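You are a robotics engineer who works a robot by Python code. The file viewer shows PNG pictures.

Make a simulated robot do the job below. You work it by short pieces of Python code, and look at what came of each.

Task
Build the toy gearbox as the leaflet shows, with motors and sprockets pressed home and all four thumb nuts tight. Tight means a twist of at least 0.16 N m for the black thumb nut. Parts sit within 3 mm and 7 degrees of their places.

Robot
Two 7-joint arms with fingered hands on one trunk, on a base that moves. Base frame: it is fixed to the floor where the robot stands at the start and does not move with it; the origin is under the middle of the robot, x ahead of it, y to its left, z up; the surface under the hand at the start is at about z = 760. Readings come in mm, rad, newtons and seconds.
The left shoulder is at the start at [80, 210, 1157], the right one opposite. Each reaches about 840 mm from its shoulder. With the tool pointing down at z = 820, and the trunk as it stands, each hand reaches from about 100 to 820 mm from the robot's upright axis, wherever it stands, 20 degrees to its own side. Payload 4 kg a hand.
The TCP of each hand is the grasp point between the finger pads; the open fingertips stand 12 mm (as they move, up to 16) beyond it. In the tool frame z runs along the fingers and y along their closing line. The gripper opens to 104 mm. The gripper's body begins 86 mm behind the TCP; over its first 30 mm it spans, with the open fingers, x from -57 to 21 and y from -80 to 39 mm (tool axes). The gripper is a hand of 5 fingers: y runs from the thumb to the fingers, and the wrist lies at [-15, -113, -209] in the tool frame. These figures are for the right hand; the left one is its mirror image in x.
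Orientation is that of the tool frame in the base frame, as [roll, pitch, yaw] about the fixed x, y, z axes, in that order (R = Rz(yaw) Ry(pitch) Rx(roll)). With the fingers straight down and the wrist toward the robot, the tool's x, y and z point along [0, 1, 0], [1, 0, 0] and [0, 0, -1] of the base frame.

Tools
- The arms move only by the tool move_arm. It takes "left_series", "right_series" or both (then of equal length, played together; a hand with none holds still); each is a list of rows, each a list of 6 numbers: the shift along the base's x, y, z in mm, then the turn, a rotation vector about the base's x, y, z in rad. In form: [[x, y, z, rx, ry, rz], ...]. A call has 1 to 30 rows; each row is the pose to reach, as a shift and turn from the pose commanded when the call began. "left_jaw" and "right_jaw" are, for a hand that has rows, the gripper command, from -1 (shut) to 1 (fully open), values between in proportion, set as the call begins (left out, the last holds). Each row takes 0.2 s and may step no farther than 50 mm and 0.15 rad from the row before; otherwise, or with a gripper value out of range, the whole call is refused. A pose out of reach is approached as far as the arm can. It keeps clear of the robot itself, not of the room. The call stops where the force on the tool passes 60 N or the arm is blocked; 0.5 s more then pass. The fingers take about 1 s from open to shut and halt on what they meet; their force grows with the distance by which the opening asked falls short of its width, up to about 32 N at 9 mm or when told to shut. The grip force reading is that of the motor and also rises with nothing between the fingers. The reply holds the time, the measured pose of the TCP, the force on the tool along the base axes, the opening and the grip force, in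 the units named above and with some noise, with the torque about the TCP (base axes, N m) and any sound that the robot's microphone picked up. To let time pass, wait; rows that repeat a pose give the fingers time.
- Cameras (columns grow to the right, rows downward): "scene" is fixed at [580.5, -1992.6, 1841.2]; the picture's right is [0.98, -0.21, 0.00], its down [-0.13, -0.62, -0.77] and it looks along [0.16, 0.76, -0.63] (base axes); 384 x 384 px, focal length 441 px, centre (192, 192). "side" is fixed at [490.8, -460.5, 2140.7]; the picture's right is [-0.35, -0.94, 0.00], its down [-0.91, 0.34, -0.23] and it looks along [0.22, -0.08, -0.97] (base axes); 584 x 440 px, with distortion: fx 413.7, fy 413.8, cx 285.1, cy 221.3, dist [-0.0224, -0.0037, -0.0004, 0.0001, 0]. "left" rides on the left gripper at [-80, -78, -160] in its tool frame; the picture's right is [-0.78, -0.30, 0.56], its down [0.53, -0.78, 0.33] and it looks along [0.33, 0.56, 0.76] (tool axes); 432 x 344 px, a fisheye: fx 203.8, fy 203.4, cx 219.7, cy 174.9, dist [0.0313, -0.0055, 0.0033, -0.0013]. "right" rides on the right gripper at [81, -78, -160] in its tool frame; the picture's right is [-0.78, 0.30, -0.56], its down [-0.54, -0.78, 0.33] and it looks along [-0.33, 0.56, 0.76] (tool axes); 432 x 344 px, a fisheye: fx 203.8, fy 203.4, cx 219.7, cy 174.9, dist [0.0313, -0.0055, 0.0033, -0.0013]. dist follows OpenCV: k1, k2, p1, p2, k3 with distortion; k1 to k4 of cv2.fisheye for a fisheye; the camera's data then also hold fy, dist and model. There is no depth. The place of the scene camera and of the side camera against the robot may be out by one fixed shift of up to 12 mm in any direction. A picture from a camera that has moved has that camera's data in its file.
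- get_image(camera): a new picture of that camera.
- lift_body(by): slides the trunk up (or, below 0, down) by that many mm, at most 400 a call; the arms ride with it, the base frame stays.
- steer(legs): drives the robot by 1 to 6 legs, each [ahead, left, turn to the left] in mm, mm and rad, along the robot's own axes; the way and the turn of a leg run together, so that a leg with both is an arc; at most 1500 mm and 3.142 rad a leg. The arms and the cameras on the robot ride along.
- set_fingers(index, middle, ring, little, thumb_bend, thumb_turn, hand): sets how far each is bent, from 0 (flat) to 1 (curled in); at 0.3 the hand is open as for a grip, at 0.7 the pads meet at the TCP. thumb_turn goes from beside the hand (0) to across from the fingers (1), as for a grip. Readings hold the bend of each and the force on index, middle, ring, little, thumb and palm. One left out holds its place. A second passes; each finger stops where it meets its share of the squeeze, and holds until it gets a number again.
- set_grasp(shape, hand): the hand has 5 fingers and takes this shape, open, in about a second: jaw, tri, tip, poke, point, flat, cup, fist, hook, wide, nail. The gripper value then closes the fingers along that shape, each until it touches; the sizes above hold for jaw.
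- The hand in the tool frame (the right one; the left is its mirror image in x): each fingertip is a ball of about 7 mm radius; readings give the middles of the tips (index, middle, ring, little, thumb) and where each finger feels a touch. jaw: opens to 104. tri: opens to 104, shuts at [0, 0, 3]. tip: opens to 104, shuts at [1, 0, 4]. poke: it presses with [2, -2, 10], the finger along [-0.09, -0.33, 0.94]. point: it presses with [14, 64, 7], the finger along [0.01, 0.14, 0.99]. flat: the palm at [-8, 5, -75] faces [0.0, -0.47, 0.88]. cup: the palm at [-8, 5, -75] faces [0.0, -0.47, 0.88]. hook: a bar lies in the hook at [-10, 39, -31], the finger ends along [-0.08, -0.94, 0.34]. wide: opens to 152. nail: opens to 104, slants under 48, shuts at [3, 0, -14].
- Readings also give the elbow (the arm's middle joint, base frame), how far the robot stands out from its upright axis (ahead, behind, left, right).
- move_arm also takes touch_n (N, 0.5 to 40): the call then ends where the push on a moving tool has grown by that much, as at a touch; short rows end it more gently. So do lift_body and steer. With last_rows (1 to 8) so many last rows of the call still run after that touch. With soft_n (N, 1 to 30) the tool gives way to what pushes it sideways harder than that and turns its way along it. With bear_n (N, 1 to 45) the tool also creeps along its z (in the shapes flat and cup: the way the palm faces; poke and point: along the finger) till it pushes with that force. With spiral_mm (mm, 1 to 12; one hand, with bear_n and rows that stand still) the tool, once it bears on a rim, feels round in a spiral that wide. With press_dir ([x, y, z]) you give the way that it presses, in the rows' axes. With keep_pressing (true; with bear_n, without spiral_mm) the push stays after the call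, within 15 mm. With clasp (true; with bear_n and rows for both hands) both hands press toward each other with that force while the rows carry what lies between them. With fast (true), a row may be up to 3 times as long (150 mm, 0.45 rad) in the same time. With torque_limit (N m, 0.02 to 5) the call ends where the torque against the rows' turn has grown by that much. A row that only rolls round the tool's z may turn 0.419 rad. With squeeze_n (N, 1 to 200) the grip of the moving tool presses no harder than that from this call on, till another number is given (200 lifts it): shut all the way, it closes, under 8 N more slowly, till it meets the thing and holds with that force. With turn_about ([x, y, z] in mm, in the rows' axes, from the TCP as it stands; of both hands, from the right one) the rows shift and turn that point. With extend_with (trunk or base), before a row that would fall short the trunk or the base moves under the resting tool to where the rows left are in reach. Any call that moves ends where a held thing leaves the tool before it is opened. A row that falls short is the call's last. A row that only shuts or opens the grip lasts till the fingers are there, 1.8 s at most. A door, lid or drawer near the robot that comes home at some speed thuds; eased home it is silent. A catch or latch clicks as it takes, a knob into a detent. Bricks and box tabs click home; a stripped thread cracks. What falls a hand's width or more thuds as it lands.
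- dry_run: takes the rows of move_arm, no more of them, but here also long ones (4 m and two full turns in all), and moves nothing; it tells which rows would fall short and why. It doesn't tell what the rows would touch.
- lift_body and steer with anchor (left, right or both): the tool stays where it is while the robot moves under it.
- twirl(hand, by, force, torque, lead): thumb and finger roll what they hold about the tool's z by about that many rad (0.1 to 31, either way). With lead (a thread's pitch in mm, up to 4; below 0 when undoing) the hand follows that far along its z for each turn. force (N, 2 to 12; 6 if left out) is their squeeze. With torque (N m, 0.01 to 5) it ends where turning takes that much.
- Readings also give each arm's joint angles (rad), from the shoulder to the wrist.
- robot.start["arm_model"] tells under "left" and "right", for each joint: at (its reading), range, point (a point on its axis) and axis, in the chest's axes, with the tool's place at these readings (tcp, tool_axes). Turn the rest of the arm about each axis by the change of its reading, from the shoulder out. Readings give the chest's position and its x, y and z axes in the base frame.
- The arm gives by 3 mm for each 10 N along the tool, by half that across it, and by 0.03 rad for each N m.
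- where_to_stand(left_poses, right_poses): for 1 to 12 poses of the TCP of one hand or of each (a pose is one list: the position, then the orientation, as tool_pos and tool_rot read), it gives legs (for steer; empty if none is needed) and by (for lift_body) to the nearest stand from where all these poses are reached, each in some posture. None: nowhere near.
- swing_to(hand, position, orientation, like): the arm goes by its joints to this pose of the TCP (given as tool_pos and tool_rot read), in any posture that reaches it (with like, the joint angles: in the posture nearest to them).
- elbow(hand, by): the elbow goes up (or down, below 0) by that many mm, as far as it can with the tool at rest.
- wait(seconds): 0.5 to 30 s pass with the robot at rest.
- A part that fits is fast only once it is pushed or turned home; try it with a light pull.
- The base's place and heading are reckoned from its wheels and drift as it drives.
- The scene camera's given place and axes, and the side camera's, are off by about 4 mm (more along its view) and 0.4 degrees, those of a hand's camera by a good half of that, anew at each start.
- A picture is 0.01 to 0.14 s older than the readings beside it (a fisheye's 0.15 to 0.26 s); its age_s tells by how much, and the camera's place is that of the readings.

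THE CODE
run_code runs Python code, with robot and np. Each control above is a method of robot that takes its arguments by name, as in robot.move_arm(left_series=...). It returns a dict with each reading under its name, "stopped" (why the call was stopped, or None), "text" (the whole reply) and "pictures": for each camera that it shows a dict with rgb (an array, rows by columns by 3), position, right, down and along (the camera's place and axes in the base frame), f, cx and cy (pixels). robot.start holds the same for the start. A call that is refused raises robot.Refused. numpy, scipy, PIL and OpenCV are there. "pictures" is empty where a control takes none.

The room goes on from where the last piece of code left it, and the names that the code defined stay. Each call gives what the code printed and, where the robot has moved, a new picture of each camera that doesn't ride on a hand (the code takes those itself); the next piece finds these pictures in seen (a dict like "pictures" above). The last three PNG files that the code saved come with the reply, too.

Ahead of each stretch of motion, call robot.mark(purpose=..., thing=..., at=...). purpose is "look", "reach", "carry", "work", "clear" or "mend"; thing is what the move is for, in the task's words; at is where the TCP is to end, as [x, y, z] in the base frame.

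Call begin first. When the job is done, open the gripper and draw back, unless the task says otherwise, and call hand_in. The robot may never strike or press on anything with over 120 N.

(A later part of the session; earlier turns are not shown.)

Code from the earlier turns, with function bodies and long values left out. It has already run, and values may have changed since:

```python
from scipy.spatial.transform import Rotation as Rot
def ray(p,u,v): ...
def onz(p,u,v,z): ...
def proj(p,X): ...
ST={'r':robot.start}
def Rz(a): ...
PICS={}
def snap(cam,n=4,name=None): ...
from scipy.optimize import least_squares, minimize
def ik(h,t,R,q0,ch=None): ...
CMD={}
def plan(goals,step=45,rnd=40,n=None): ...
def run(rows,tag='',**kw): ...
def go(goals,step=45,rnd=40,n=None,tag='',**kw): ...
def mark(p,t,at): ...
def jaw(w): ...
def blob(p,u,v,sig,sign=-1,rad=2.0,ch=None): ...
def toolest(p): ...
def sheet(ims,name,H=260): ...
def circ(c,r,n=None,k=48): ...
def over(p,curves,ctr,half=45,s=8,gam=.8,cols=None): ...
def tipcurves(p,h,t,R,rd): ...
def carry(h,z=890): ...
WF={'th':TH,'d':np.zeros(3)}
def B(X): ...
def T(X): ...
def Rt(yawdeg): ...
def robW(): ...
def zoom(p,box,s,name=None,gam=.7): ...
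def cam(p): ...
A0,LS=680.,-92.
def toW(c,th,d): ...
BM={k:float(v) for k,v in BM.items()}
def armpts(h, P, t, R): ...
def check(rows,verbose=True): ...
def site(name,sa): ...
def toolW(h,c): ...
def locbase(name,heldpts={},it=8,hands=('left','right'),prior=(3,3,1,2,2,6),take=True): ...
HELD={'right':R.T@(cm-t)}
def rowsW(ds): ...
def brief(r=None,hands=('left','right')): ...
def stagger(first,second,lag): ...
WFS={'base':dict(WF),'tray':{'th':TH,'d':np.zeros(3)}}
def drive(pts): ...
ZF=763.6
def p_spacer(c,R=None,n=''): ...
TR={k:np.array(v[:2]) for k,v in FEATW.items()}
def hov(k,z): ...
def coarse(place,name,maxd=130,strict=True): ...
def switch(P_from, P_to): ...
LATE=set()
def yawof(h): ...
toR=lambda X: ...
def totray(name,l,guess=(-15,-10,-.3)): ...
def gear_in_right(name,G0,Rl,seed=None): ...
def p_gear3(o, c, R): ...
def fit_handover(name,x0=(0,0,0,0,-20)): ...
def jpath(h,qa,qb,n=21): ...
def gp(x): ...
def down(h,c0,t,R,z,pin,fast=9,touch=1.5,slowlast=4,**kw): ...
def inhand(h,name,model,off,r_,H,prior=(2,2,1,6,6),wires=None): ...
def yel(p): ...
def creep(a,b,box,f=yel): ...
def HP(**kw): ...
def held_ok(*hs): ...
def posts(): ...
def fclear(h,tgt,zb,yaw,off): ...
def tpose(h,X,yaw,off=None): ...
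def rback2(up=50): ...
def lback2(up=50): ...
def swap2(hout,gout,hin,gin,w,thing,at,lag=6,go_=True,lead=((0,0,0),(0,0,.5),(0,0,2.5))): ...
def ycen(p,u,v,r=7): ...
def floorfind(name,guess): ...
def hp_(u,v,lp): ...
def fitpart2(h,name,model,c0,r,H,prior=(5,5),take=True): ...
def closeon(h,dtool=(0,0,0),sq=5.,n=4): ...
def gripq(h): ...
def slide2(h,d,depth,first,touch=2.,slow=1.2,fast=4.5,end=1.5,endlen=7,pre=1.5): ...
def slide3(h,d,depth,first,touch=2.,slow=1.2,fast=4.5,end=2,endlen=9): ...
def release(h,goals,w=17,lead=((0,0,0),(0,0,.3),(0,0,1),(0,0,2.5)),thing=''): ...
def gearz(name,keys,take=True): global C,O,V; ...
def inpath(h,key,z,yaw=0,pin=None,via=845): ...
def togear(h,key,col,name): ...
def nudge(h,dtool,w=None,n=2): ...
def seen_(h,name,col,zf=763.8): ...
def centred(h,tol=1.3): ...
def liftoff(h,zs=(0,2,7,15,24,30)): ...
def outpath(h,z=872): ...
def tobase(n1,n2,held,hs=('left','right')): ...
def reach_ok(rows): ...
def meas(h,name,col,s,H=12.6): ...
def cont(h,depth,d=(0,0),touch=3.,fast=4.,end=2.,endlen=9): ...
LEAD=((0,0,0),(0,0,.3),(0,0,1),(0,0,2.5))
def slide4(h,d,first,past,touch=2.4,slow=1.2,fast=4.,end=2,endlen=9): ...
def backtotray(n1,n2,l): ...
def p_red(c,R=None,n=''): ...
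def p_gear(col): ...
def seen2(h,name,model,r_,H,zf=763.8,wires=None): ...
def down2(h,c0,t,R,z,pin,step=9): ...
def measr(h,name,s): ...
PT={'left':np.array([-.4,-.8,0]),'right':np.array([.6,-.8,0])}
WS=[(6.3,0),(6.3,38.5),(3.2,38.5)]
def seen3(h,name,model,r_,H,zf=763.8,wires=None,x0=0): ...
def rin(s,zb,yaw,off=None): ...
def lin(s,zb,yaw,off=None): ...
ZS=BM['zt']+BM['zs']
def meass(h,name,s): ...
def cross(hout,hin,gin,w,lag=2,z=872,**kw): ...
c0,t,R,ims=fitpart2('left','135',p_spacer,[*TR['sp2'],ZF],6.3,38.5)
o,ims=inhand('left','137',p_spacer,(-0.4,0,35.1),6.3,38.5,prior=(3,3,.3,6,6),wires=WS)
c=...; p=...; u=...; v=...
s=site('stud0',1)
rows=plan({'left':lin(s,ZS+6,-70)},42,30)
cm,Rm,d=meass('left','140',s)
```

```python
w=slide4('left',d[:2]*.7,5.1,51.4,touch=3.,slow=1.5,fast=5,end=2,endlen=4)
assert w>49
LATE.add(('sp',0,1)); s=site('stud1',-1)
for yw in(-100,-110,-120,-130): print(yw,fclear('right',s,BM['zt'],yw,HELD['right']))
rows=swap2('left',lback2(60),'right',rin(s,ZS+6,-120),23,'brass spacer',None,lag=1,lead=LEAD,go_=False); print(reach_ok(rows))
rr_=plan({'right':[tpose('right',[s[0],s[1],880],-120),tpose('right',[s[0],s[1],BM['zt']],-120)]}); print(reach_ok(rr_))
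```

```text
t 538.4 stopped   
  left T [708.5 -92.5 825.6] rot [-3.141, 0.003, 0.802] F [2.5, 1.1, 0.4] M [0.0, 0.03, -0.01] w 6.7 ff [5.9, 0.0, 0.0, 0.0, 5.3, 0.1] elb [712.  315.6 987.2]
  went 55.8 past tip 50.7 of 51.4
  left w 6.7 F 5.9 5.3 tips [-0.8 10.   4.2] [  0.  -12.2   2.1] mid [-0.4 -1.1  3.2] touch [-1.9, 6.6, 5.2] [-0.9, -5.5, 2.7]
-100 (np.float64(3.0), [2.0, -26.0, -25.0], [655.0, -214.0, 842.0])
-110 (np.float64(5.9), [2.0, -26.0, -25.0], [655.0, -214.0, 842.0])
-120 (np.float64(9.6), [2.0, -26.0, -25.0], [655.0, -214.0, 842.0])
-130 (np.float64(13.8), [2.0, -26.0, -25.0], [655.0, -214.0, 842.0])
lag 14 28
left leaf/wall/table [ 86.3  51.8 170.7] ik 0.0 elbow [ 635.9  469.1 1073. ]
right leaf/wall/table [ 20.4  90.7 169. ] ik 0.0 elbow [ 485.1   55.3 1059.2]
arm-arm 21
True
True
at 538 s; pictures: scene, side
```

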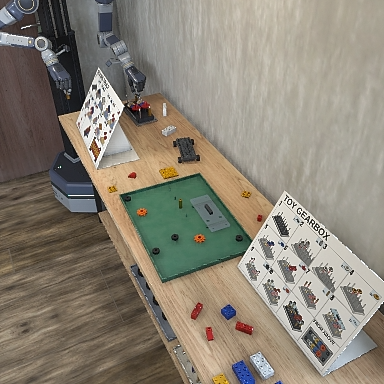

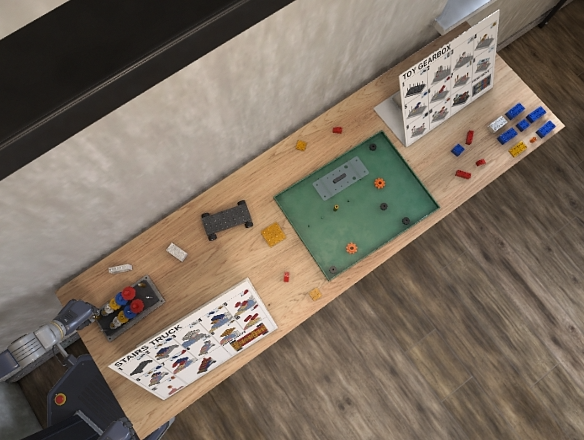

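```python
def rin(s,zb,yaw,off=None):
    oz=(HELD['right'] if off is None else off)[2]; z=max(890,zb+oz+26)
    mid=[(B((655,-75,z)),Rt(yaw*.8-19))] if s[1]<-170 else []
    return [(B((560,15,z)),Rt(-95 if yaw<-72 else -58))]+mid+[tpose('right',[s[0],s[1]+14,max(zb+22,866)],yaw,off),tpose('right',[s[0],s[1],zb],yaw,off)]
def swap2(hout,gout,hin,gin,w,thing,at,lag=1,go_=True,lead=LEAD):
    ra=plan({hout:gout},45,25); ra[hout]=np.r_[rowsW(lead),ra[hout][ra[hout][:,2]>2.6]]
    rb=plan({hin:gin},42,30); dfar=check(stagger(ra,rb,len(ra[hout])),False)
    for lg in range(lag,lag+16):
        rows=stagger(ra,rb,lg); dm=check(rows,False)
        if dm>min(25,dfar-2): break
    print('lag',lg,len(rows['left'])); check(rows); assert len(rows['left'])<=30 and reach_ok(rows)
    if not go_: return rows
    mark('carry',thing,at); r=run(rows,**{hout+'_jaw':jaw(w)}); brief(); return r
rows=swap2('left',lback2(60),'right',rin(s,ZS+6,-120),23,'brass spacer',None,go_=False)
```

```text
lag 7 22
left leaf/wall/table [ 86.3  51.8 170.7] ik 0.0 elbow [ 635.9  469.1 1073. ]
right leaf/wall/table [ 53.1  90.7 169. ] ik 0.0 elbow [ 480.8   50.6 1058.3]
arm-arm 14
at 538 s; pictures: scene, side
```

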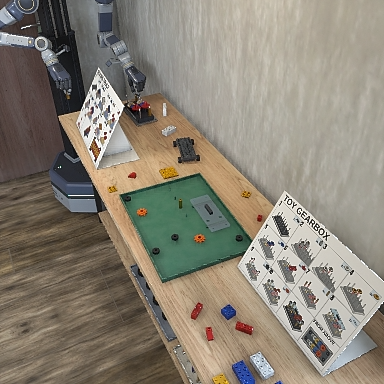

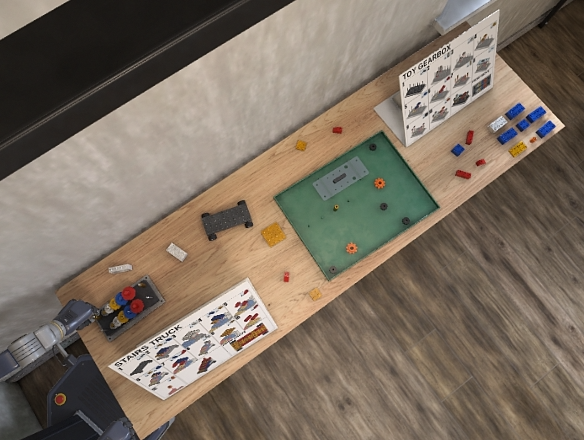

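```python
mark('carry','brass spacer',tpose('right',[s[0],s[1],BM['zt']],-120)[0]); r=run(rows,left_jaw=jaw(23)); brief(); held_ok('right')
cm,Rm,d=meass('right','141',s)
```

```text
t 544.7 stopped   
  left T [765.4  77.2 890.2] rot [3.139, 0.002, 0.723] F [0.4, -1.0, -0.4] M [-0.02, -0.01, 0.01] w 23.9 ff [0.1, 0.0, 0.0, 0.0, 0.0, 0.0] elb [ 623.   465.9 1072.5]
  right T [ 657.7 -259.4  880.2] rot [-3.142, 0.002, -0.074] F [-0.1, 0.1, 0.0] M [0.02, 0.0, 0.01] w 9.4 ff [5.3, 0.0, 0.0, 0.0, 5.3, 0.0] elb [ 479.7   45.9 1057.3]
 held [('right', 9.4, 5.3, 5.3)]
 loc left [ 0.6  0.5  0.8 -2.3 -1.9  1. ] rms 6.3 sd [0.08, 0.18, 0.19]
 loc right [-1.5  1.2 -2.3 -6.7  5.5  2.2] rms 9.3 sd [0.06, 0.05, 0.13]
 off target [2.4 1.1 7.2] axis tilt deg [-1.1 -1.1] in tool [ 0.7 -1.  32.2] rms [5.7 6.6] sd [0.32, 0.24, 0.43]
at 545 s; pictures: scene, side, fit.png
```

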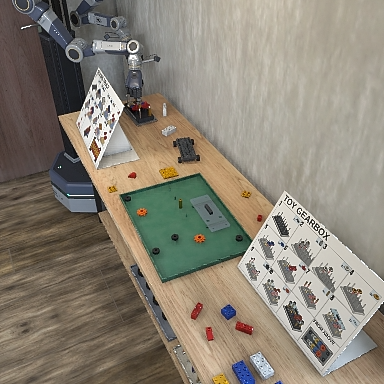

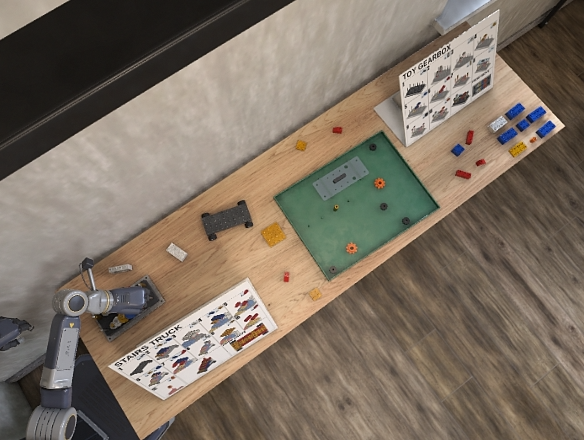

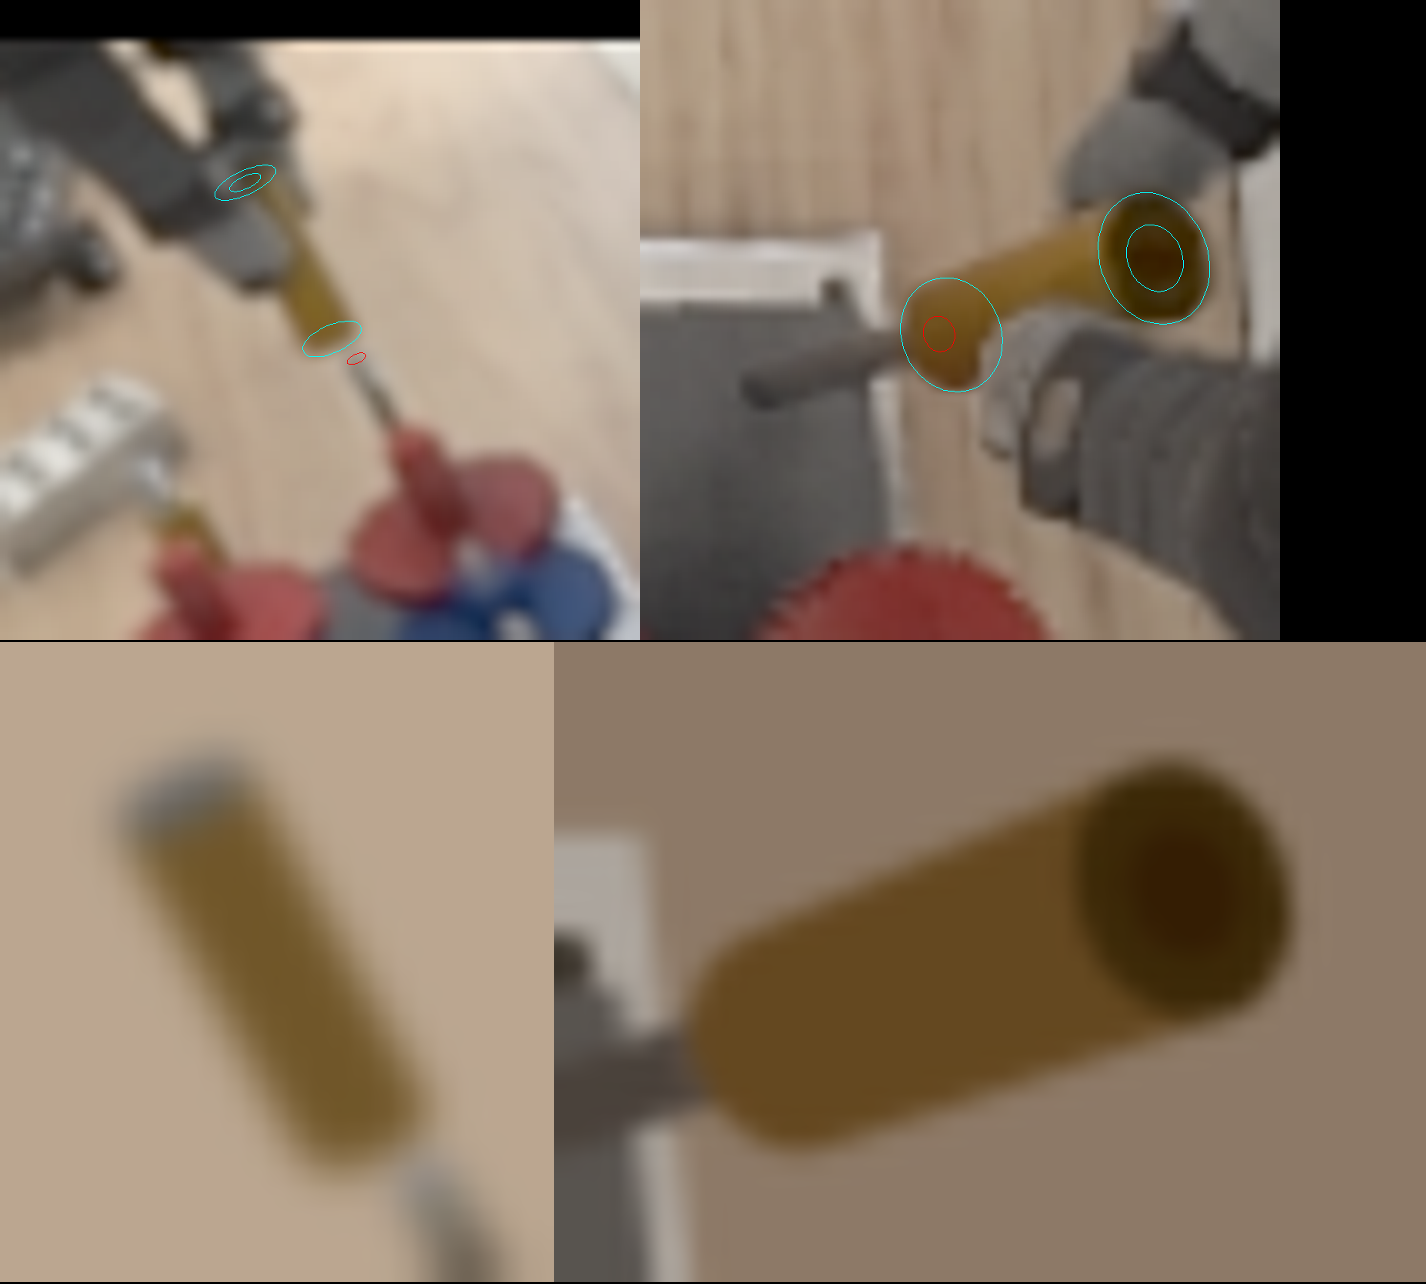

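```python
w=slide4('right',d[:2]*.9,7.2,50.8,touch=3.,slow=1.5,fast=5,end=2,endlen=4)
```

```text
t 548.3 stopped   
  right T [ 655.5 -259.9  822.2] rot [-3.142, 0.002, -0.074] F [-0.2, 0.1, 0.1] M [-0.02, -0.03, -0.01] w 9.4 ff [5.2, 0.0, 0.0, 0.0, 5.5, 0.1] elb [ 472.8   47.7 1054.9]
  went 58.0 past tip 50.8 of 50.8
  right w 9.4 F 5.2 5.5 tips [ 1.2 11.1  4.3] [  0.5 -12.5   3.7] mid [ 0.8 -0.7  4. ] touch [0.3, 6.3, 4.2] [0.8, -5.4, 3.0]
at 548 s; pictures: scene, side
```

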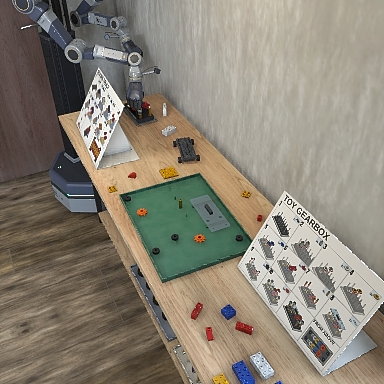

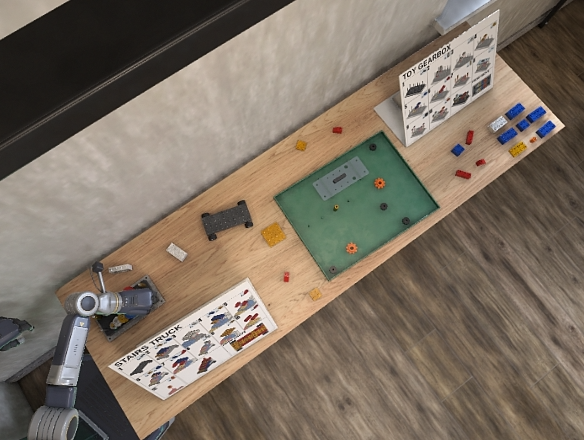

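```python
LATE.add(('sp',1,-1))
def rback2(up=50):
    t=T(CMD['right'][0]); yw=yawof('right'); z=max(878,t[2]+up)
    mid=[(B([t[0]-2,-75,z+8]),Rt(yw*.8-19))] if t[1]<-130 else [(B([t[0]-12,t[1]+45,z+8]),Rt(yw*.8-19))]
    return [(B([t[0],t[1],z-12]),Rt(yw))]+mid+[(B([560,12,892]),Rt(-95 if yw<-72 else -58)),carry('right')]
r=release('right',rback2(62),23,thing='brass spacer')
C,O,V=locbase('142',{})
cv=[circ(site('stud%d'%j,sa)+[0,0,z],6.3) for _,j,sa in LATE for z in(0,38.5)]
sheet([over(C[g],cv,site('blue',0)+[0,10,20],half=65,s=6,gam=.7) for g in C],'fit.png',780)
```

```text
right leaf/wall/table [ 47.   92.8 169.6] ik 0.0 elbow [  76.7  231.6 1119.6]
arm-arm 12
t 553.9 stopped   
  right T [378.4 -27.9 889.2] rot [-3.138, 0.001, 0.721] F [-0.4, -0.1, 0.9] M [0.03, -0.02, 0.0] w 23.6 ff [0.1, 0.1, 0.0, 0.0, 0.1, 0.0] elb [  80.4  237.2 1116.1]
 loc left [-1.5 -0.   0.2 -2.6 -1.   2.2] rms 6.8 sd [0.08, 0.22, 0.22]
 loc right [-0.  -0.7  0.2 -2.2 -0.2  0. ] rms 8.0 sd [0.11, 0.1, 0.11]
at 554 s; pictures: scene, side, fit.png
```

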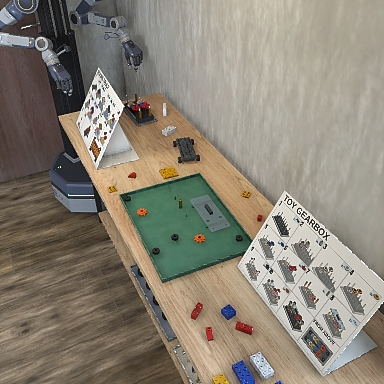

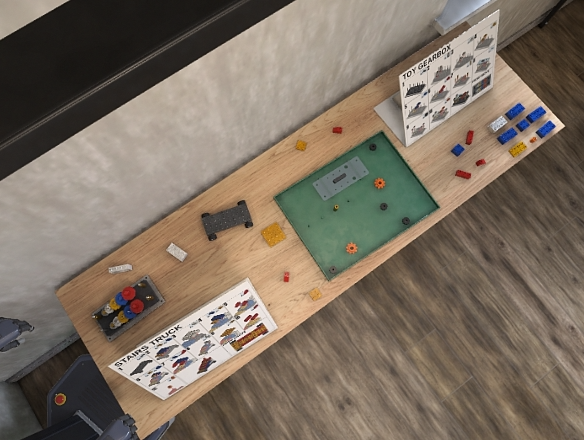

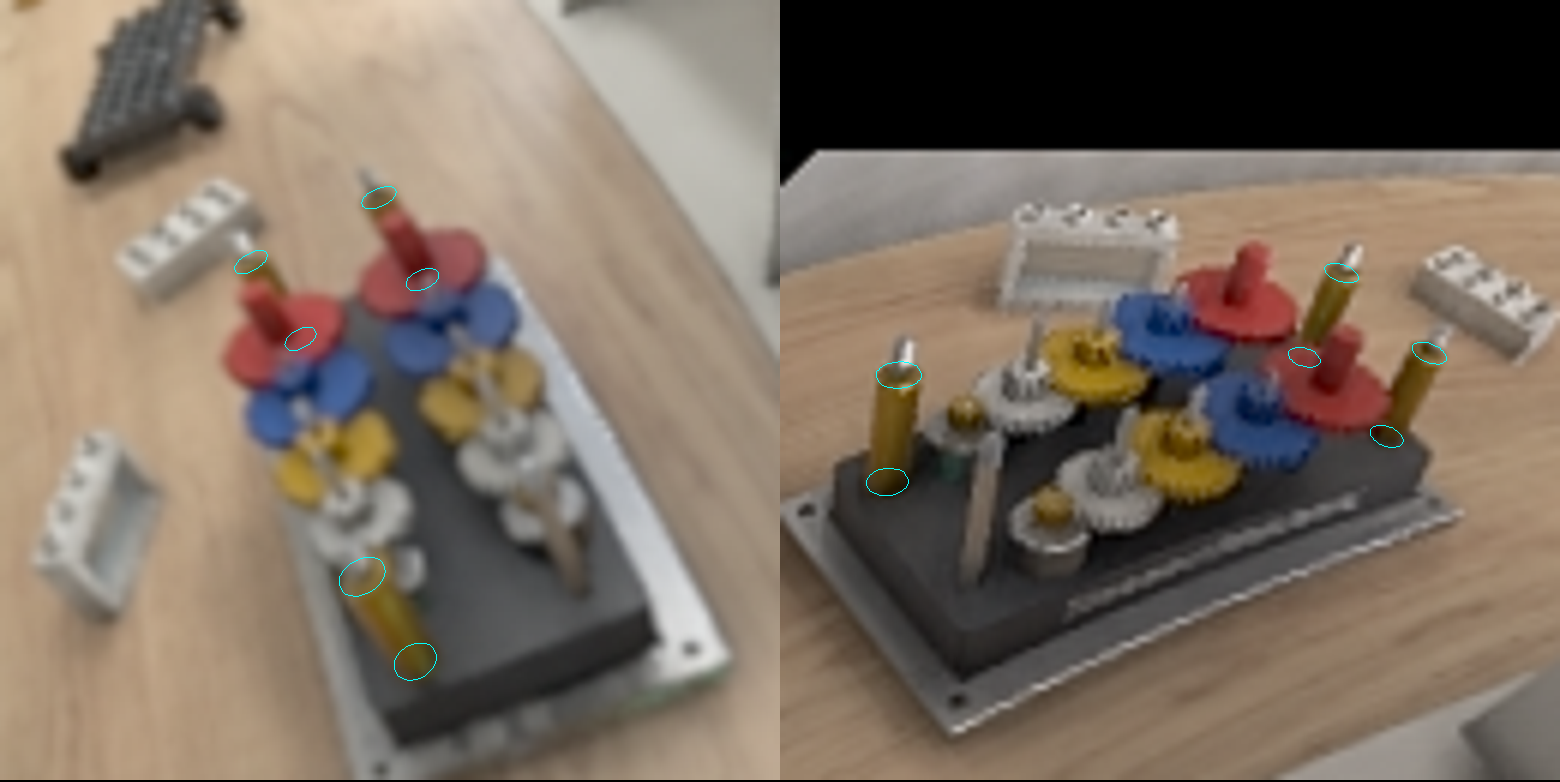

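```python
WT=WFS['tray']; cs={k:toW(cam(PICS[k]),WT['th'],WT['d']) for k in('l137','r134','r132','l135')}
c=cs['l137']; Z=lambda u,v:(251+(u+.5)/6-.5,30+(v+.5)/6-.5)
holes={('stud0',-1):(82,773),('stud1',1):(577,224),('red',1):(430,321),('red',-1):(572,454),('white',1):(155,503),('yellow',1):(240,445),('blue',1):(338,379),('white',-1):(265,654),('yellow',-1):(362,592),('blue',-1):(469,522)}
CC=np.array([A0,LS+BM['st']/2,BM['zt']])
def hxy(k): return (site(*k)-CC)[:2]
def f(x):
    Rm=Rz(x[3]); return np.concatenate([proj(c,np.array([x[0],x[1],x[2]])+Rm@np.r_[hxy(k),0])[0]-Z(*uv) for k,uv in holes.items()])
s_=least_squares(f,[630,-997,773,0.]); print(s_.x,np.degrees(s_.x[3]),np.abs(s_.fun).max()); x=s_.x; Rm=Rz(x[3]); loc=lambda X:Rm.T@(X-x[:3])
for n,uv in(('nl corner',(60,855)),('fr corner',(578,172)),('near edge',(400,635)),('far edge',(250,383)),('left end',(20,785)),('right end',(660,230)),('h bottom nl',(248,565)),('h bottom nr',(432,440))): print(n,loc(onz(c,*Z(*uv),x[2])))
for hz in(10,13,16,19): print(hz,[loc(onz(c,*Z(*uv),x[2]+hz))[:2] for uv in((205,505),(395,377),(415,395),(225,530))])
sheet([over(cs[k],[circ(x[:3]+Rm@np.r_[hxy(kk),0],3) for kk in holes],x[:3],half=70,s=5,gam=.7) for k in('r134','r132')],'fit.png',700)
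```

```text
[ 630.1 -990.9  776.4   -0. ] -0.9514875959327589 0.26516405289025613
nl corner [-38.7  95.4   0. ]
fr corner [ 38.8 -96.5   0. ]
near edge [-38.1  14.3   0. ]
far edge [39.1  3.6  0. ]
left end [-19.   96.4   0. ]
right end [ 10.8 -96.9   0. ]
h bottom nl [-3.9 30.6  0. ]
h bottom nr [ -3.1 -18.1   0. ]
10 [array([ 7.8, 31.1]), array([  8.3, -18.9]), array([  1.4, -19.1]), array([-0.7, 31. ])]
13 [array([ 5.3, 31.4]), array([  5.8, -17.8]), array([ -1. , -18.1]), array([-3. , 31.3])]
16 [array([ 2.8, 31.7]), array([  3.3, -16.8]), array([ -3.4, -17. ]), array([-5.4, 31.6])]
19 [array([ 0.3, 32. ]), array([  0.8, -15.7]), array([ -5.8, -16. ]), array([-7.8, 31.9])]
at 554 s; pictures: fit.png
```

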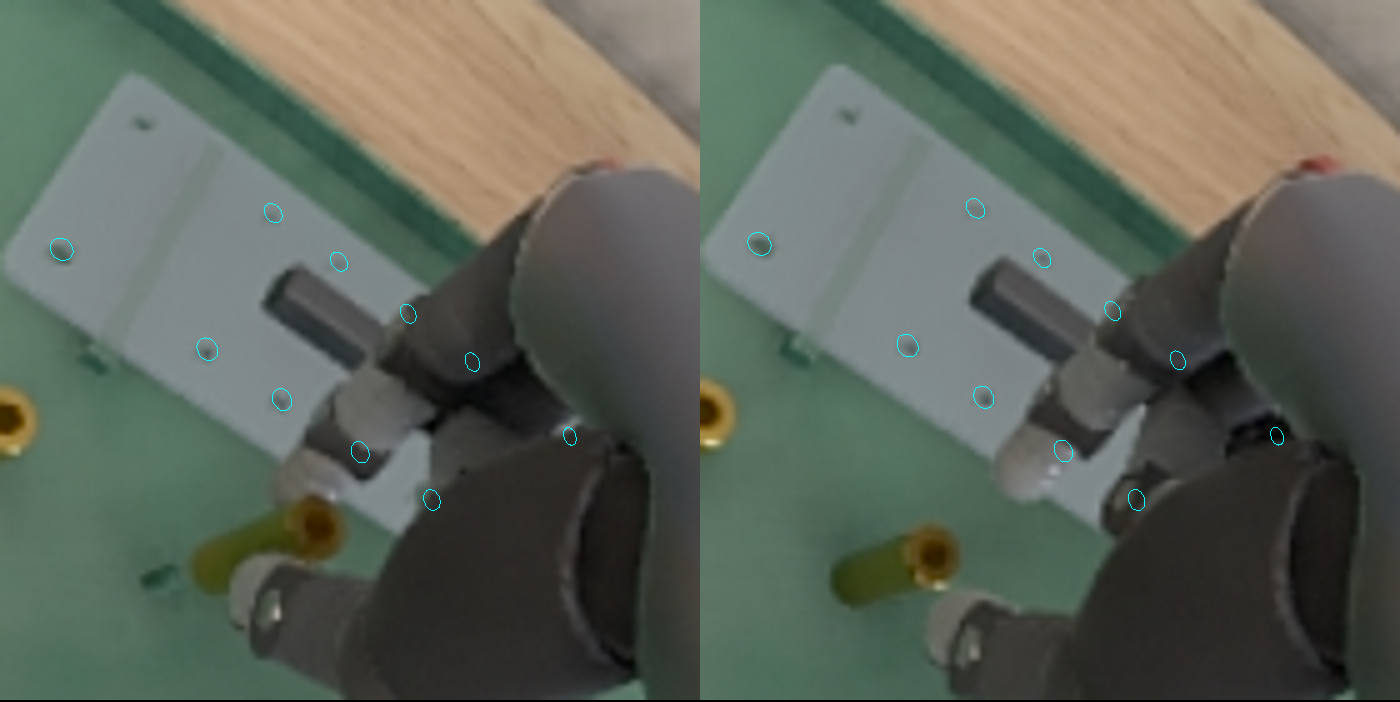

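```python
COV=dict(c=np.array([630.1,-993.]),yaw=np.radians(-.95),z=776.4)
mark('reach','brass spacer',B([550,-916,800]))
WFS['base']=dict(WF); drive([(15,20,0)]); assert not ST['r']['stopped']; coarse('base','143',strict=False)
drive([(15,-815,-1),(40,-940,-20)]); assert not ST['r']['stopped']
p=robW(); pf=(p[0],p[1],np.degrees(p[2])); switch(pf,np.array(pf)+(8,-14,2.)); coarse('tray','144'); brief()
hp_=tpose('left',[630,-986,784],-91,(0,0,0)); rr_=plan({'left':[tpose('left',[600,-960,850],-91,(0,0,0)),hp_]}); check(rr_); print(reach_ok(rr_))
rows=plan({'right':inpath('right','sp3',822,yaw=-10,pin=PT['right'],via=862)},42,30); check(rows); print(reach_ok(rows))
```

```text
t 557.7 None  odo [22.4 24.2] 1.5 w 23.9 23.6
 coarse 30 of 80 scale 0.9983 shift [ 1.4 12.9] dth 0.91
 robot at [21.9 19.1] 0.6
t 563.6 None  odo [  40.8 -947.3] -19.6 w 23.9 23.6
 coarse 80 of 247 scale 1.0052 shift [9.  1.1] dth 0.3
 robot at [  40.1 -960.4] -17.9
t 563.6 stopped   
  left T [ 369.2 -854.   889.6] rot [3.139, 0.004, 1.697] F [-0.5, 0.2, 0.2] M [-0.03, 0.02, 0.0] w 23.9 ff [0.0, 0.0, 0.1, 0.1, 0.0, 0.1] elb [ -30.3 -762.6 1076.9]
  right T [  246.1 -1233.6   889.5] rot [-3.139, 0.002, 1.694] F [0.1, -0.2, 0.5] M [-0.06, -0.02, -0.04] w 23.6 ff [0.0, 0.0, 0.0, 0.1, 0.1, 0.0] elb [ -138.5 -1339.6  1114.4]
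left leaf/wall/table [216.8 185.  170.2] ik 0.0 elbow [ 355.6 -819.  1044.4]
arm-arm 190
True
right leaf/wall/table [247.2 263.9 171.1] ik 0.0 elbow [  172.7 -1055.5  1041.5]
arm-arm 9
True
at 564 s; pictures: scene, side
```

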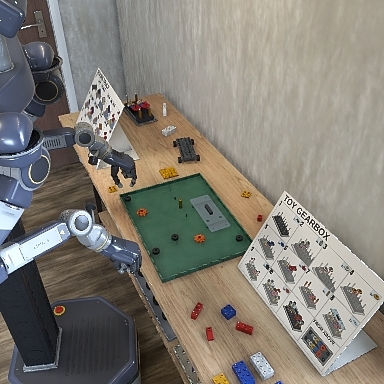

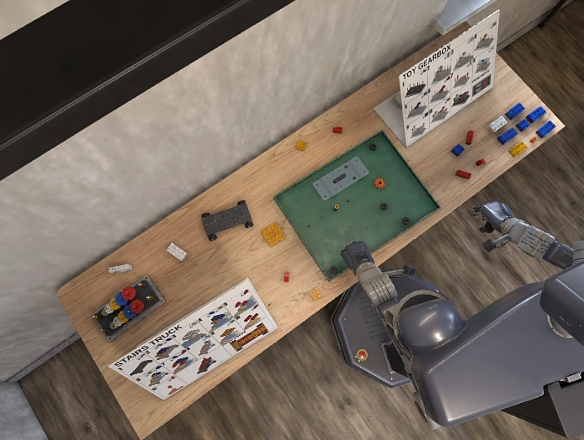

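```python
for yw in(10,20,30):
    rows=plan({'right':inpath('right','sp3',822,yaw=yw,pin=PT['right'],via=862)},42,30); dm=check(rows)
    if dm>35: break
assert dm>20 and reach_ok(rows); print(yw)
mark('reach','brass spacer',hov('sp3',799)); r=run(rows); brief(hands=('right',))
c0,t,R,ims=fitpart2('right','145',p_spacer,[*TR['sp3'],ZF],6.3,38.5); sheet(ims,'fit2.png',420)
assert np.linalg.norm(c0[:2]-TR['sp3'])<9
r=down2('right',c0,t,R,798.5,np.array([0.5,-.3,0])); o=seen3('right','146',p_spacer,6.3,38.5,wires=WS)
```

```text
right leaf/wall/table [274.9 263.7 171.2] ik 0.0 elbow [  163.1 -1063.2  1033.3]
arm-arm 6
right leaf/wall/table [292.2 258.9 171.4] ik 0.0 elbow [  164.3 -1063.7  1033.6]
arm-arm 3
right leaf/wall/table [311.  255.8 171.4] ik 0.0 elbow [  169.7 -1062.2  1036.8]
arm-arm 6
Traceback (most recent call last):
  File "code195", line 4, in <module>
    assert dm>20 and reach_ok(rows); print(yw)
           ^^^^^^^^^^^^^^^^^^^^^^^^
AssertionError
at 564 s; pictures: none, as the robot has not moved
```

```python
rows=plan({'right':inpath('right','sp3',822,yaw=10,pin=PT['right'],via=862),'left':[(B([440,-770,890]),Rt(-62))]},42,30); dm=check(rows)
assert dm>30 and reach_ok(rows)
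mark('reach','brass spacer',hov('sp3',799)); r=run(rows,left_jaw=jaw(62)); brief()
c0,t,R,ims=fitpart2('right','145',p_spacer,[*TR['sp3'],ZF],6.3,38.5); sheet(ims,'fit2.png',420)
assert np.linalg.norm(c0[:2]-TR['sp3'])<9
r=down2('right',c0,t,R,798.5,np.array([0.5,-.3,0])); o=seen3('right','146',p_spacer,6.3,38.5,wires=WS)
```

```text
left leaf/wall/table [118.9 369.6 171.8] ik 0.0 elbow [ 149.8 -786.   986.8]
right leaf/wall/table [274.9 263.7 171.2] ik 0.0 elbow [  163.1 -1063.2  1033.3]
arm-arm 11
Traceback (most recent call last):
  File "code196", line 2, in <module>
    assert dm>30 and reach_ok(rows)
           ^^^^^^^^^^^^^^^^^^^^^^^^
AssertionError
at 564 s; pictures: none, as the robot has not moved
```

```python
def detail(rows):
    S={}
    for h in('left','right'):
        q_=np.array(ST['r'][h+'_joint angles']); S[h]=[]
        for row in rows.get(h,np.zeros((1,6))):
            t=CMD[h][0]+row[:3]; R=Rot.from_rotvec(row[3:]).as_matrix()@CMD[h][1]; q_,e,P=ik(h,t,R,q_); X=armpts(h,P,t,R); X[:,:3]=T(X[:,:3]); S[h].append(X)
    for i in range(max(len(v) for v in S.values())):
        a=S['left'][min(i,len(S['left'])-1)]; b=S['right'][min(i,len(S['right'])-1)]; D=np.linalg.norm(a[:,None,:3]-b[None,:,:3],axis=2)-a[:,None,3]-b[None,:,3]; j,k=np.unravel_index(D.argmin(),D.shape); print(i,round(D.min()),j,k,a[j],b[k])
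detail(rows)
```

```text
0 181 28 28 [ 270.8 -902.1 1049.7   25. ] [  204.9 -1123.8  1048.7    25. ]
1 169 28 28 [ 272.9 -892.1 1049.7   25. ] [  221.5 -1104.8  1046.8    25. ]
2 153 28 28 [ 276.2 -878.  1049.7   25. ] [  244.7 -1078.5  1044.2    25. ]
3 139 28 28 [ 279.9 -863.8 1049.8   25. ] [  267.9 -1052.5  1041.6    25. ]
4 128 28 28 [ 284.1 -849.5 1049.8   25. ] [  291.4 -1026.7  1039.     25. ]
5 119 28 28 [ 288.8 -835.  1049.8   25. ] [  315.  -1001.1  1036.4    25. ]
6 112 28 28 [ 294.  -820.5 1049.8   25. ] [ 338.7 -975.6 1033.8   25. ]
7 105 24 28 [ 429.7 -799.3  984.8   42. ] [ 362.6 -950.4 1031.2   25. ]
8 81 24 28 [ 436.  -793.3  984.9   42. ] [ 386.6 -925.3 1028.6   25. ]
9 57 24 28 [ 442.2 -787.3  984.9   42. ] [ 410.9 -900.4 1025.9   25. ]
10 36 24 28 [ 448.3 -781.4  984.9   42. ] [ 435.1 -875.8 1022.8   25. ]
11 19 24 28 [ 453.5 -776.2  985.    42. ] [ 451.4 -859.3 1007.7   25. ]
12 13 24 28 [ 456.7 -773.   985.    42. ] [ 457.9 -852.6  989.3   25. ]
13 11 24 28 [ 457.9 -771.8  985.    42. ] [ 460.2 -850.2  982.    25. ]
at 564 s; pictures: none, as the robot has not moved
```

```python
rows=plan({'right':inpath('right','sp3',822,yaw=5,pin=PT['right'],via=862),'left':[(B([425,-735,890]),Rt(-55))]},42,30); dm=check(rows)
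assert dm>30 and reach_ok(rows)
mark('reach','brass spacer',hov('sp3',799)); r=run(rows,left_jaw=jaw(62)); brief()
c0,t,R,ims=fitpart2('right','145',p_spacer,[*TR['sp3'],ZF],6.3,38.5); sheet(ims,'fit2.png',420)
assert np.linalg.norm(c0[:2]-TR['sp3'])<9
r=down2('right',c0,t,R,798.5,np.array([0.5,-.3,0])); o=seen3('right','146',p_spacer,6.3,38.5,wires=WS)
```

```text
left leaf/wall/table [110.7 382.4 173.7] ik 0.0 elbow [ 134.6 -780.9  988.7]
right leaf/wall/table [267.  263.2 171.2] ik 0.0 elbow [  164.1 -1062.1  1034.2]
arm-arm 37
t 567.3 stopped   
  left T [ 426.9 -736.6  890.4] rot [3.139, 0.0, 1.047] F [0.6, -0.5, -0.3] M [-0.01, 0.01, -0.01] w 61.1 ff [0.1, 0.1, 0.0, 0.0, 0.0, 0.0] elb [ 128.4 -772.8  989.3]
  right T [ 552.1 -917.7  823. ] rot [-3.139, -0.003, 2.092] F [-1.0, -0.1, -0.1] M [-0.03, 0.01, -0.03] w 23.6 ff [0.0, 0.0, 0.0, 0.0, 0.0, 0.0] elb [  164.2 -1060.8  1036.5]
 part right [ 549.4 -921.9  763.6] in tool [-4.1 -2.8 59.3] tool z 822.9 rms 2.3
t 568.6 stopped   
  right T [ 549.3 -923.5  799.3] rot [-3.139, -0.003, 2.092] F [0.2, 0.5, 0.0] M [-0.02, 0.02, 0.03] w 23.6 ff [0.1, 0.0, 0.1, 0.0, 0.0, 0.1] elb [  162.7 -1069.   1030.7]
  right w 23.6 F 0.1 0.0 tips [-0.1 18.5  4.1] [  0.1 -19.1   3.7] mid [ 0.  -0.3  3.9] touch None None
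 in hand right [ 2.5  0.7 35.1] tilt deg [-0.  0.] rms 4.5 [0.3 0.2 0.1 0.5 0.5]
at 569 s; pictures: scene, side, fit2.png, fit.png
```

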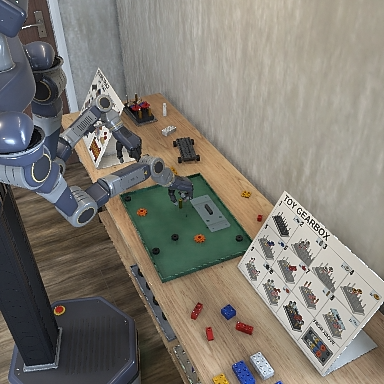

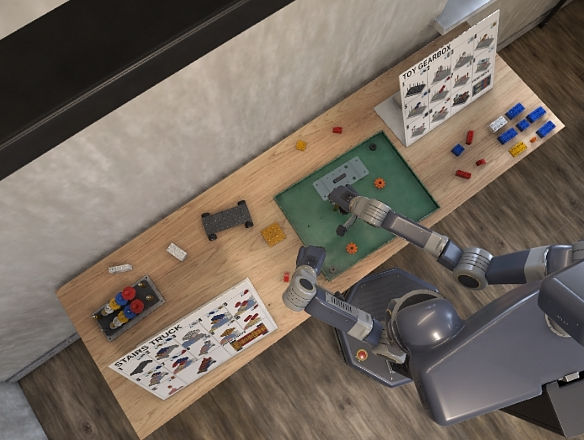

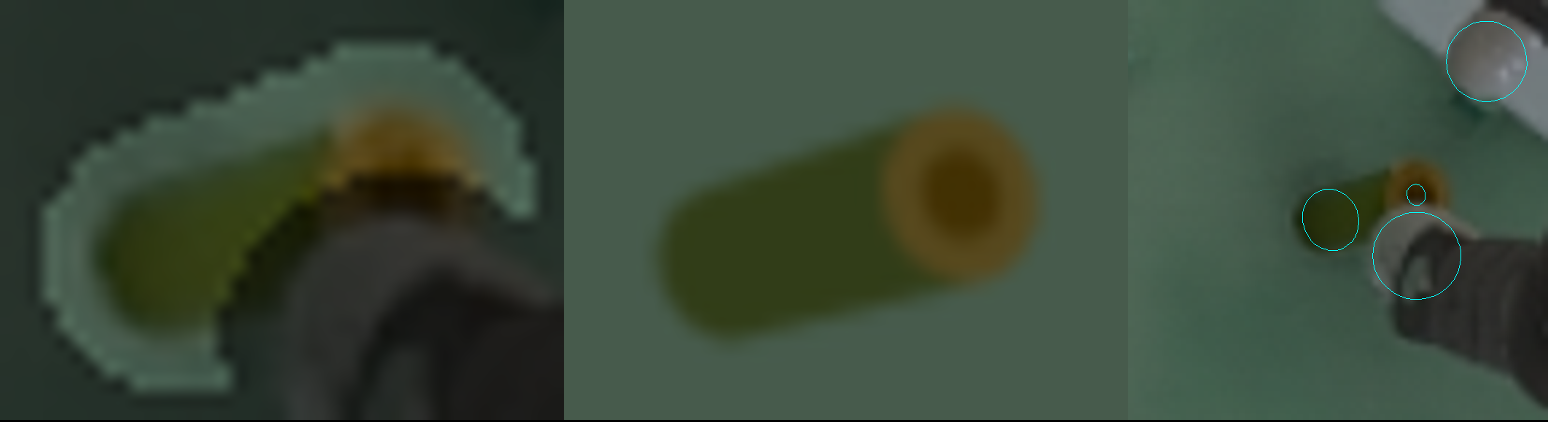

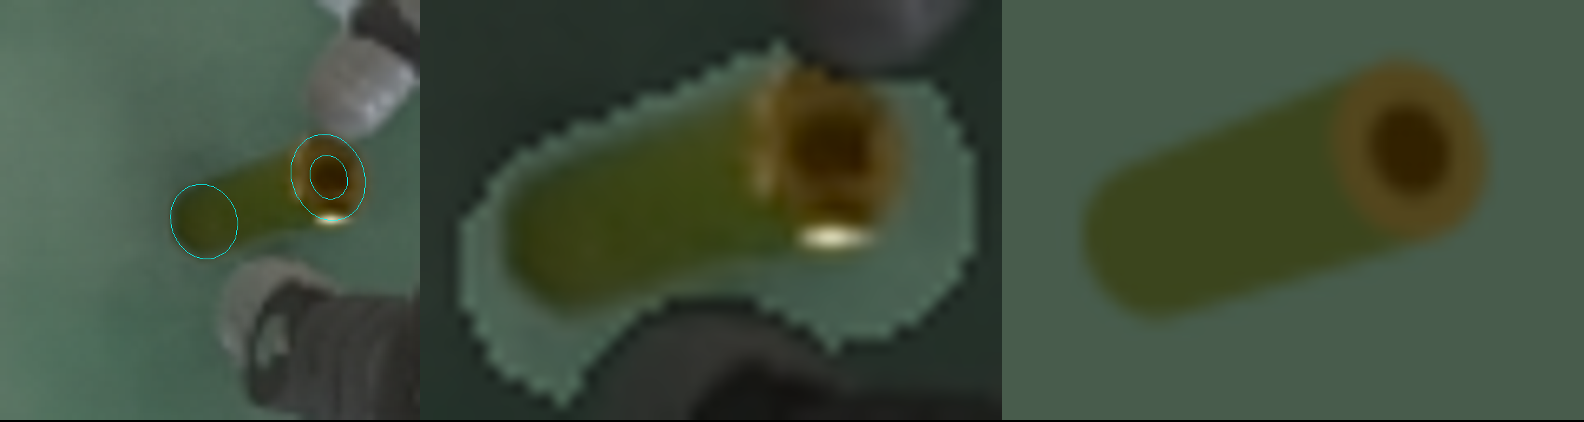

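```python
r=nudge('right',(1.6,.8,0)); o=seen3('right','147',p_spacer,6.3,38.5,wires=WS)
if abs(o[0]-.8)<1.0:
    r=closeon('right',sq=6,n=3); gripq('right')
    if centred('right',1.5):
        mark('carry','brass spacer',carry('right')[0]); ok=liftoff('right'); snap('right',4,'r148'); o,ims=inhand('right','148',p_spacer,(0.7,-.5,o[2]),6.3,38.5,prior=(3,3,.3,6,6),wires=WS); HELD['right']=o
```

```text
t 569.5 stopped   
  right T [ 550.5 -922.   798.2] rot [-3.139, -0.003, 2.092] F [0.0, 0.3, 0.7] M [0.0, -0.01, -0.02] w 23.6 ff [0.0, 0.0, 0.0, 0.1, 0.1, 0.0] elb [  162.6 -1066.7  1029.6]
 in hand right [ 0.7 -0.4 35. ] tilt deg [-0.1 -0. ] rms 4.2 [0.3 0.3 0.1 0.5 0.5]
t 571.2 stopped   
  right T [ 550.2 -922.   798. ] rot [-3.139, -0.003, 2.092] F [0.8, -1.1, 1.2] M [0.0, -0.02, 0.01] w 10.4 ff [5.2, 0.0, 0.0, 0.1, 5.3, 0.0] elb [  162.6 -1066.7  1029.6]
  right w 10.4 F 5.2 5.3 tips [0.7 9.8 3.9] [  0.2 -13.5   2.8] mid [ 0.4 -1.8  3.3] touch [1.2, 5.6, 4.2] [-0.5, -7.3, 3.8]
  touch offset -0.1
  right w 10.1 F 5.3 5.3 tips [0.7 9.8 3.9] [  0.2 -13.5   2.8] mid [ 0.4 -1.8  3.3] touch [0.1, 5.6, 3.9] [-0.5, -7.7, 2.2]
 held [('right', 10.1, 5.3, 5.3)]
  touch offset -0.65
 in hand right [-0.1 -0.5 35. ] tilt deg [0.3 0.6] rms 3.5 [0.4 0.5 0.3 2.2 1.9]
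at 573 s; pictures: scene, side, fit.png
```

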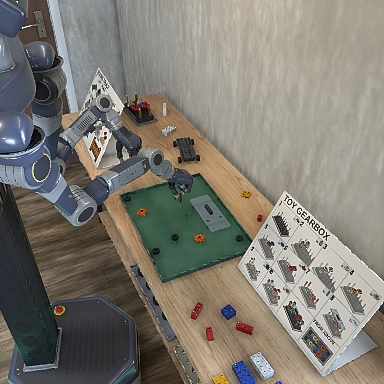

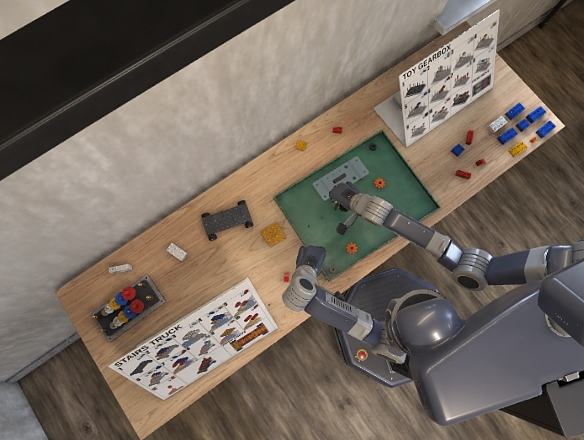

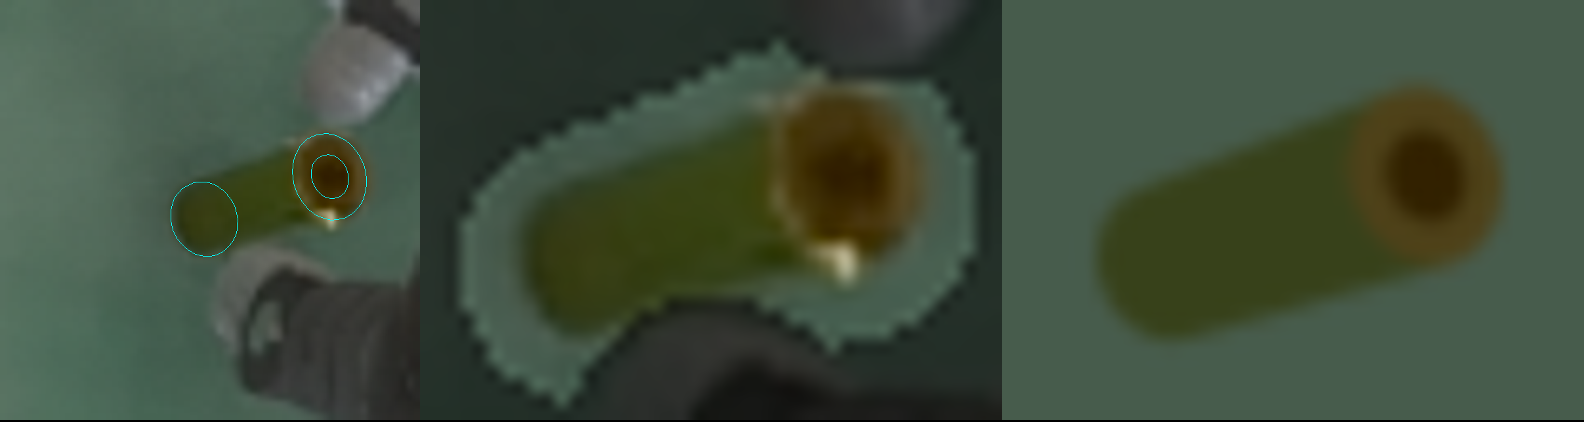

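```python
mark('reach','cover',B([629.5,-994,789]))
gin=[tpose('left',[610,-960,862],-88,(0,0,0)),tpose('left',[629.5,-994,815],-91,(0,-.7,0))]
r=cross('right','left',gin,None,lag=2,z=890); held_ok('right'); gripq('left')
p=snap('left',8,'l149'); c=toW(cam(p),WF['th'],WF['d']); t,R=toolW('left',c)
HK=[(n,sa) for n in('stud0','white','yellow','blue','red','stud1') for sa in(1,-1)]; HRAD={'stud0':3.2,'stud1':3.2,'red':6.8,'white':1.9,'yellow':1.9,'blue':1.9}
CM=dict(hw=38.6,hl=96.5,h0=-17.5,h1=31.,ha=4.3,hh=14.,th=3.)
def rrect(hw,hl,r=4):
    return np.concatenate([np.array([sx*(hw-r),sy*(hl-r),0])+r*np.array([[np.cos(a),np.sin(a),0] for a in np.linspace(k*np.pi/2,(k+1)*np.pi/2,5)]) for k,(sx,sy) in enumerate(((1,1),(-1,1),(-1,-1),(1,-1)))])
def covwires(c0,Rm,m=None):
    m=m or CM; o=rrect(m['hw'],m['hl']); hb=np.array([[m['ha'],m['h1'],0],[-m['ha'],m['h1'],0],[-m['ha'],m['h0'],0],[m['ha'],m['h0'],0],[m['ha'],m['h1'],0]])
    return [c0+np.r_[o,o[:1]]@Rm.T,c0+hb@Rm.T,c0+(hb+[0,0,m['hh']])@Rm.T]+[circ(c0+Rm@np.r_[hxy(k),0],HRAD[k[0]],Rm[:,2]) for k in HK]
c0=np.array([629.4,-1000.5,776.]); 
sheet([over(c,covwires(c0,Rz(COV['yaw']))+tipcurves(c,'left',t,R,ST['r']),c0,half=105,s=5,gam=.7)],'fit.png',1000)
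```

```text
lag 2 50
t 576.7 stopped   
  left T [ 631.5 -996.6  815.8] rot [3.141, 0.0, 0.421] F [0.5, 0.0, 0.1] M [0.0, 0.02, 0.01] w 61.1 ff [0.0, 0.1, 0.0, 0.0, 0.0, 0.0] elb [ 347.1 -886.2 1057.4]
  right T [  245.9 -1238.4   890.1] rot [-3.137, 0.001, 1.701] F [0.8, 1.0, -0.9] M [0.01, 0.0, 0.02] w 7.8 ff [5.4, 0.0, 0.1, 0.1, 5.5, 0.0] elb [ -143.2 -1338.6  1117. ]
 held [('right', 7.8, 5.4, 5.5)]
  left w 61.1 F 0.0 0.0 tips [ 0.3 38.6  3.6] [ -0.8 -39.2   3.1] mid [-0.2 -0.3  3.4] touch None None
at 577 s; pictures: scene, side, fit.png
```

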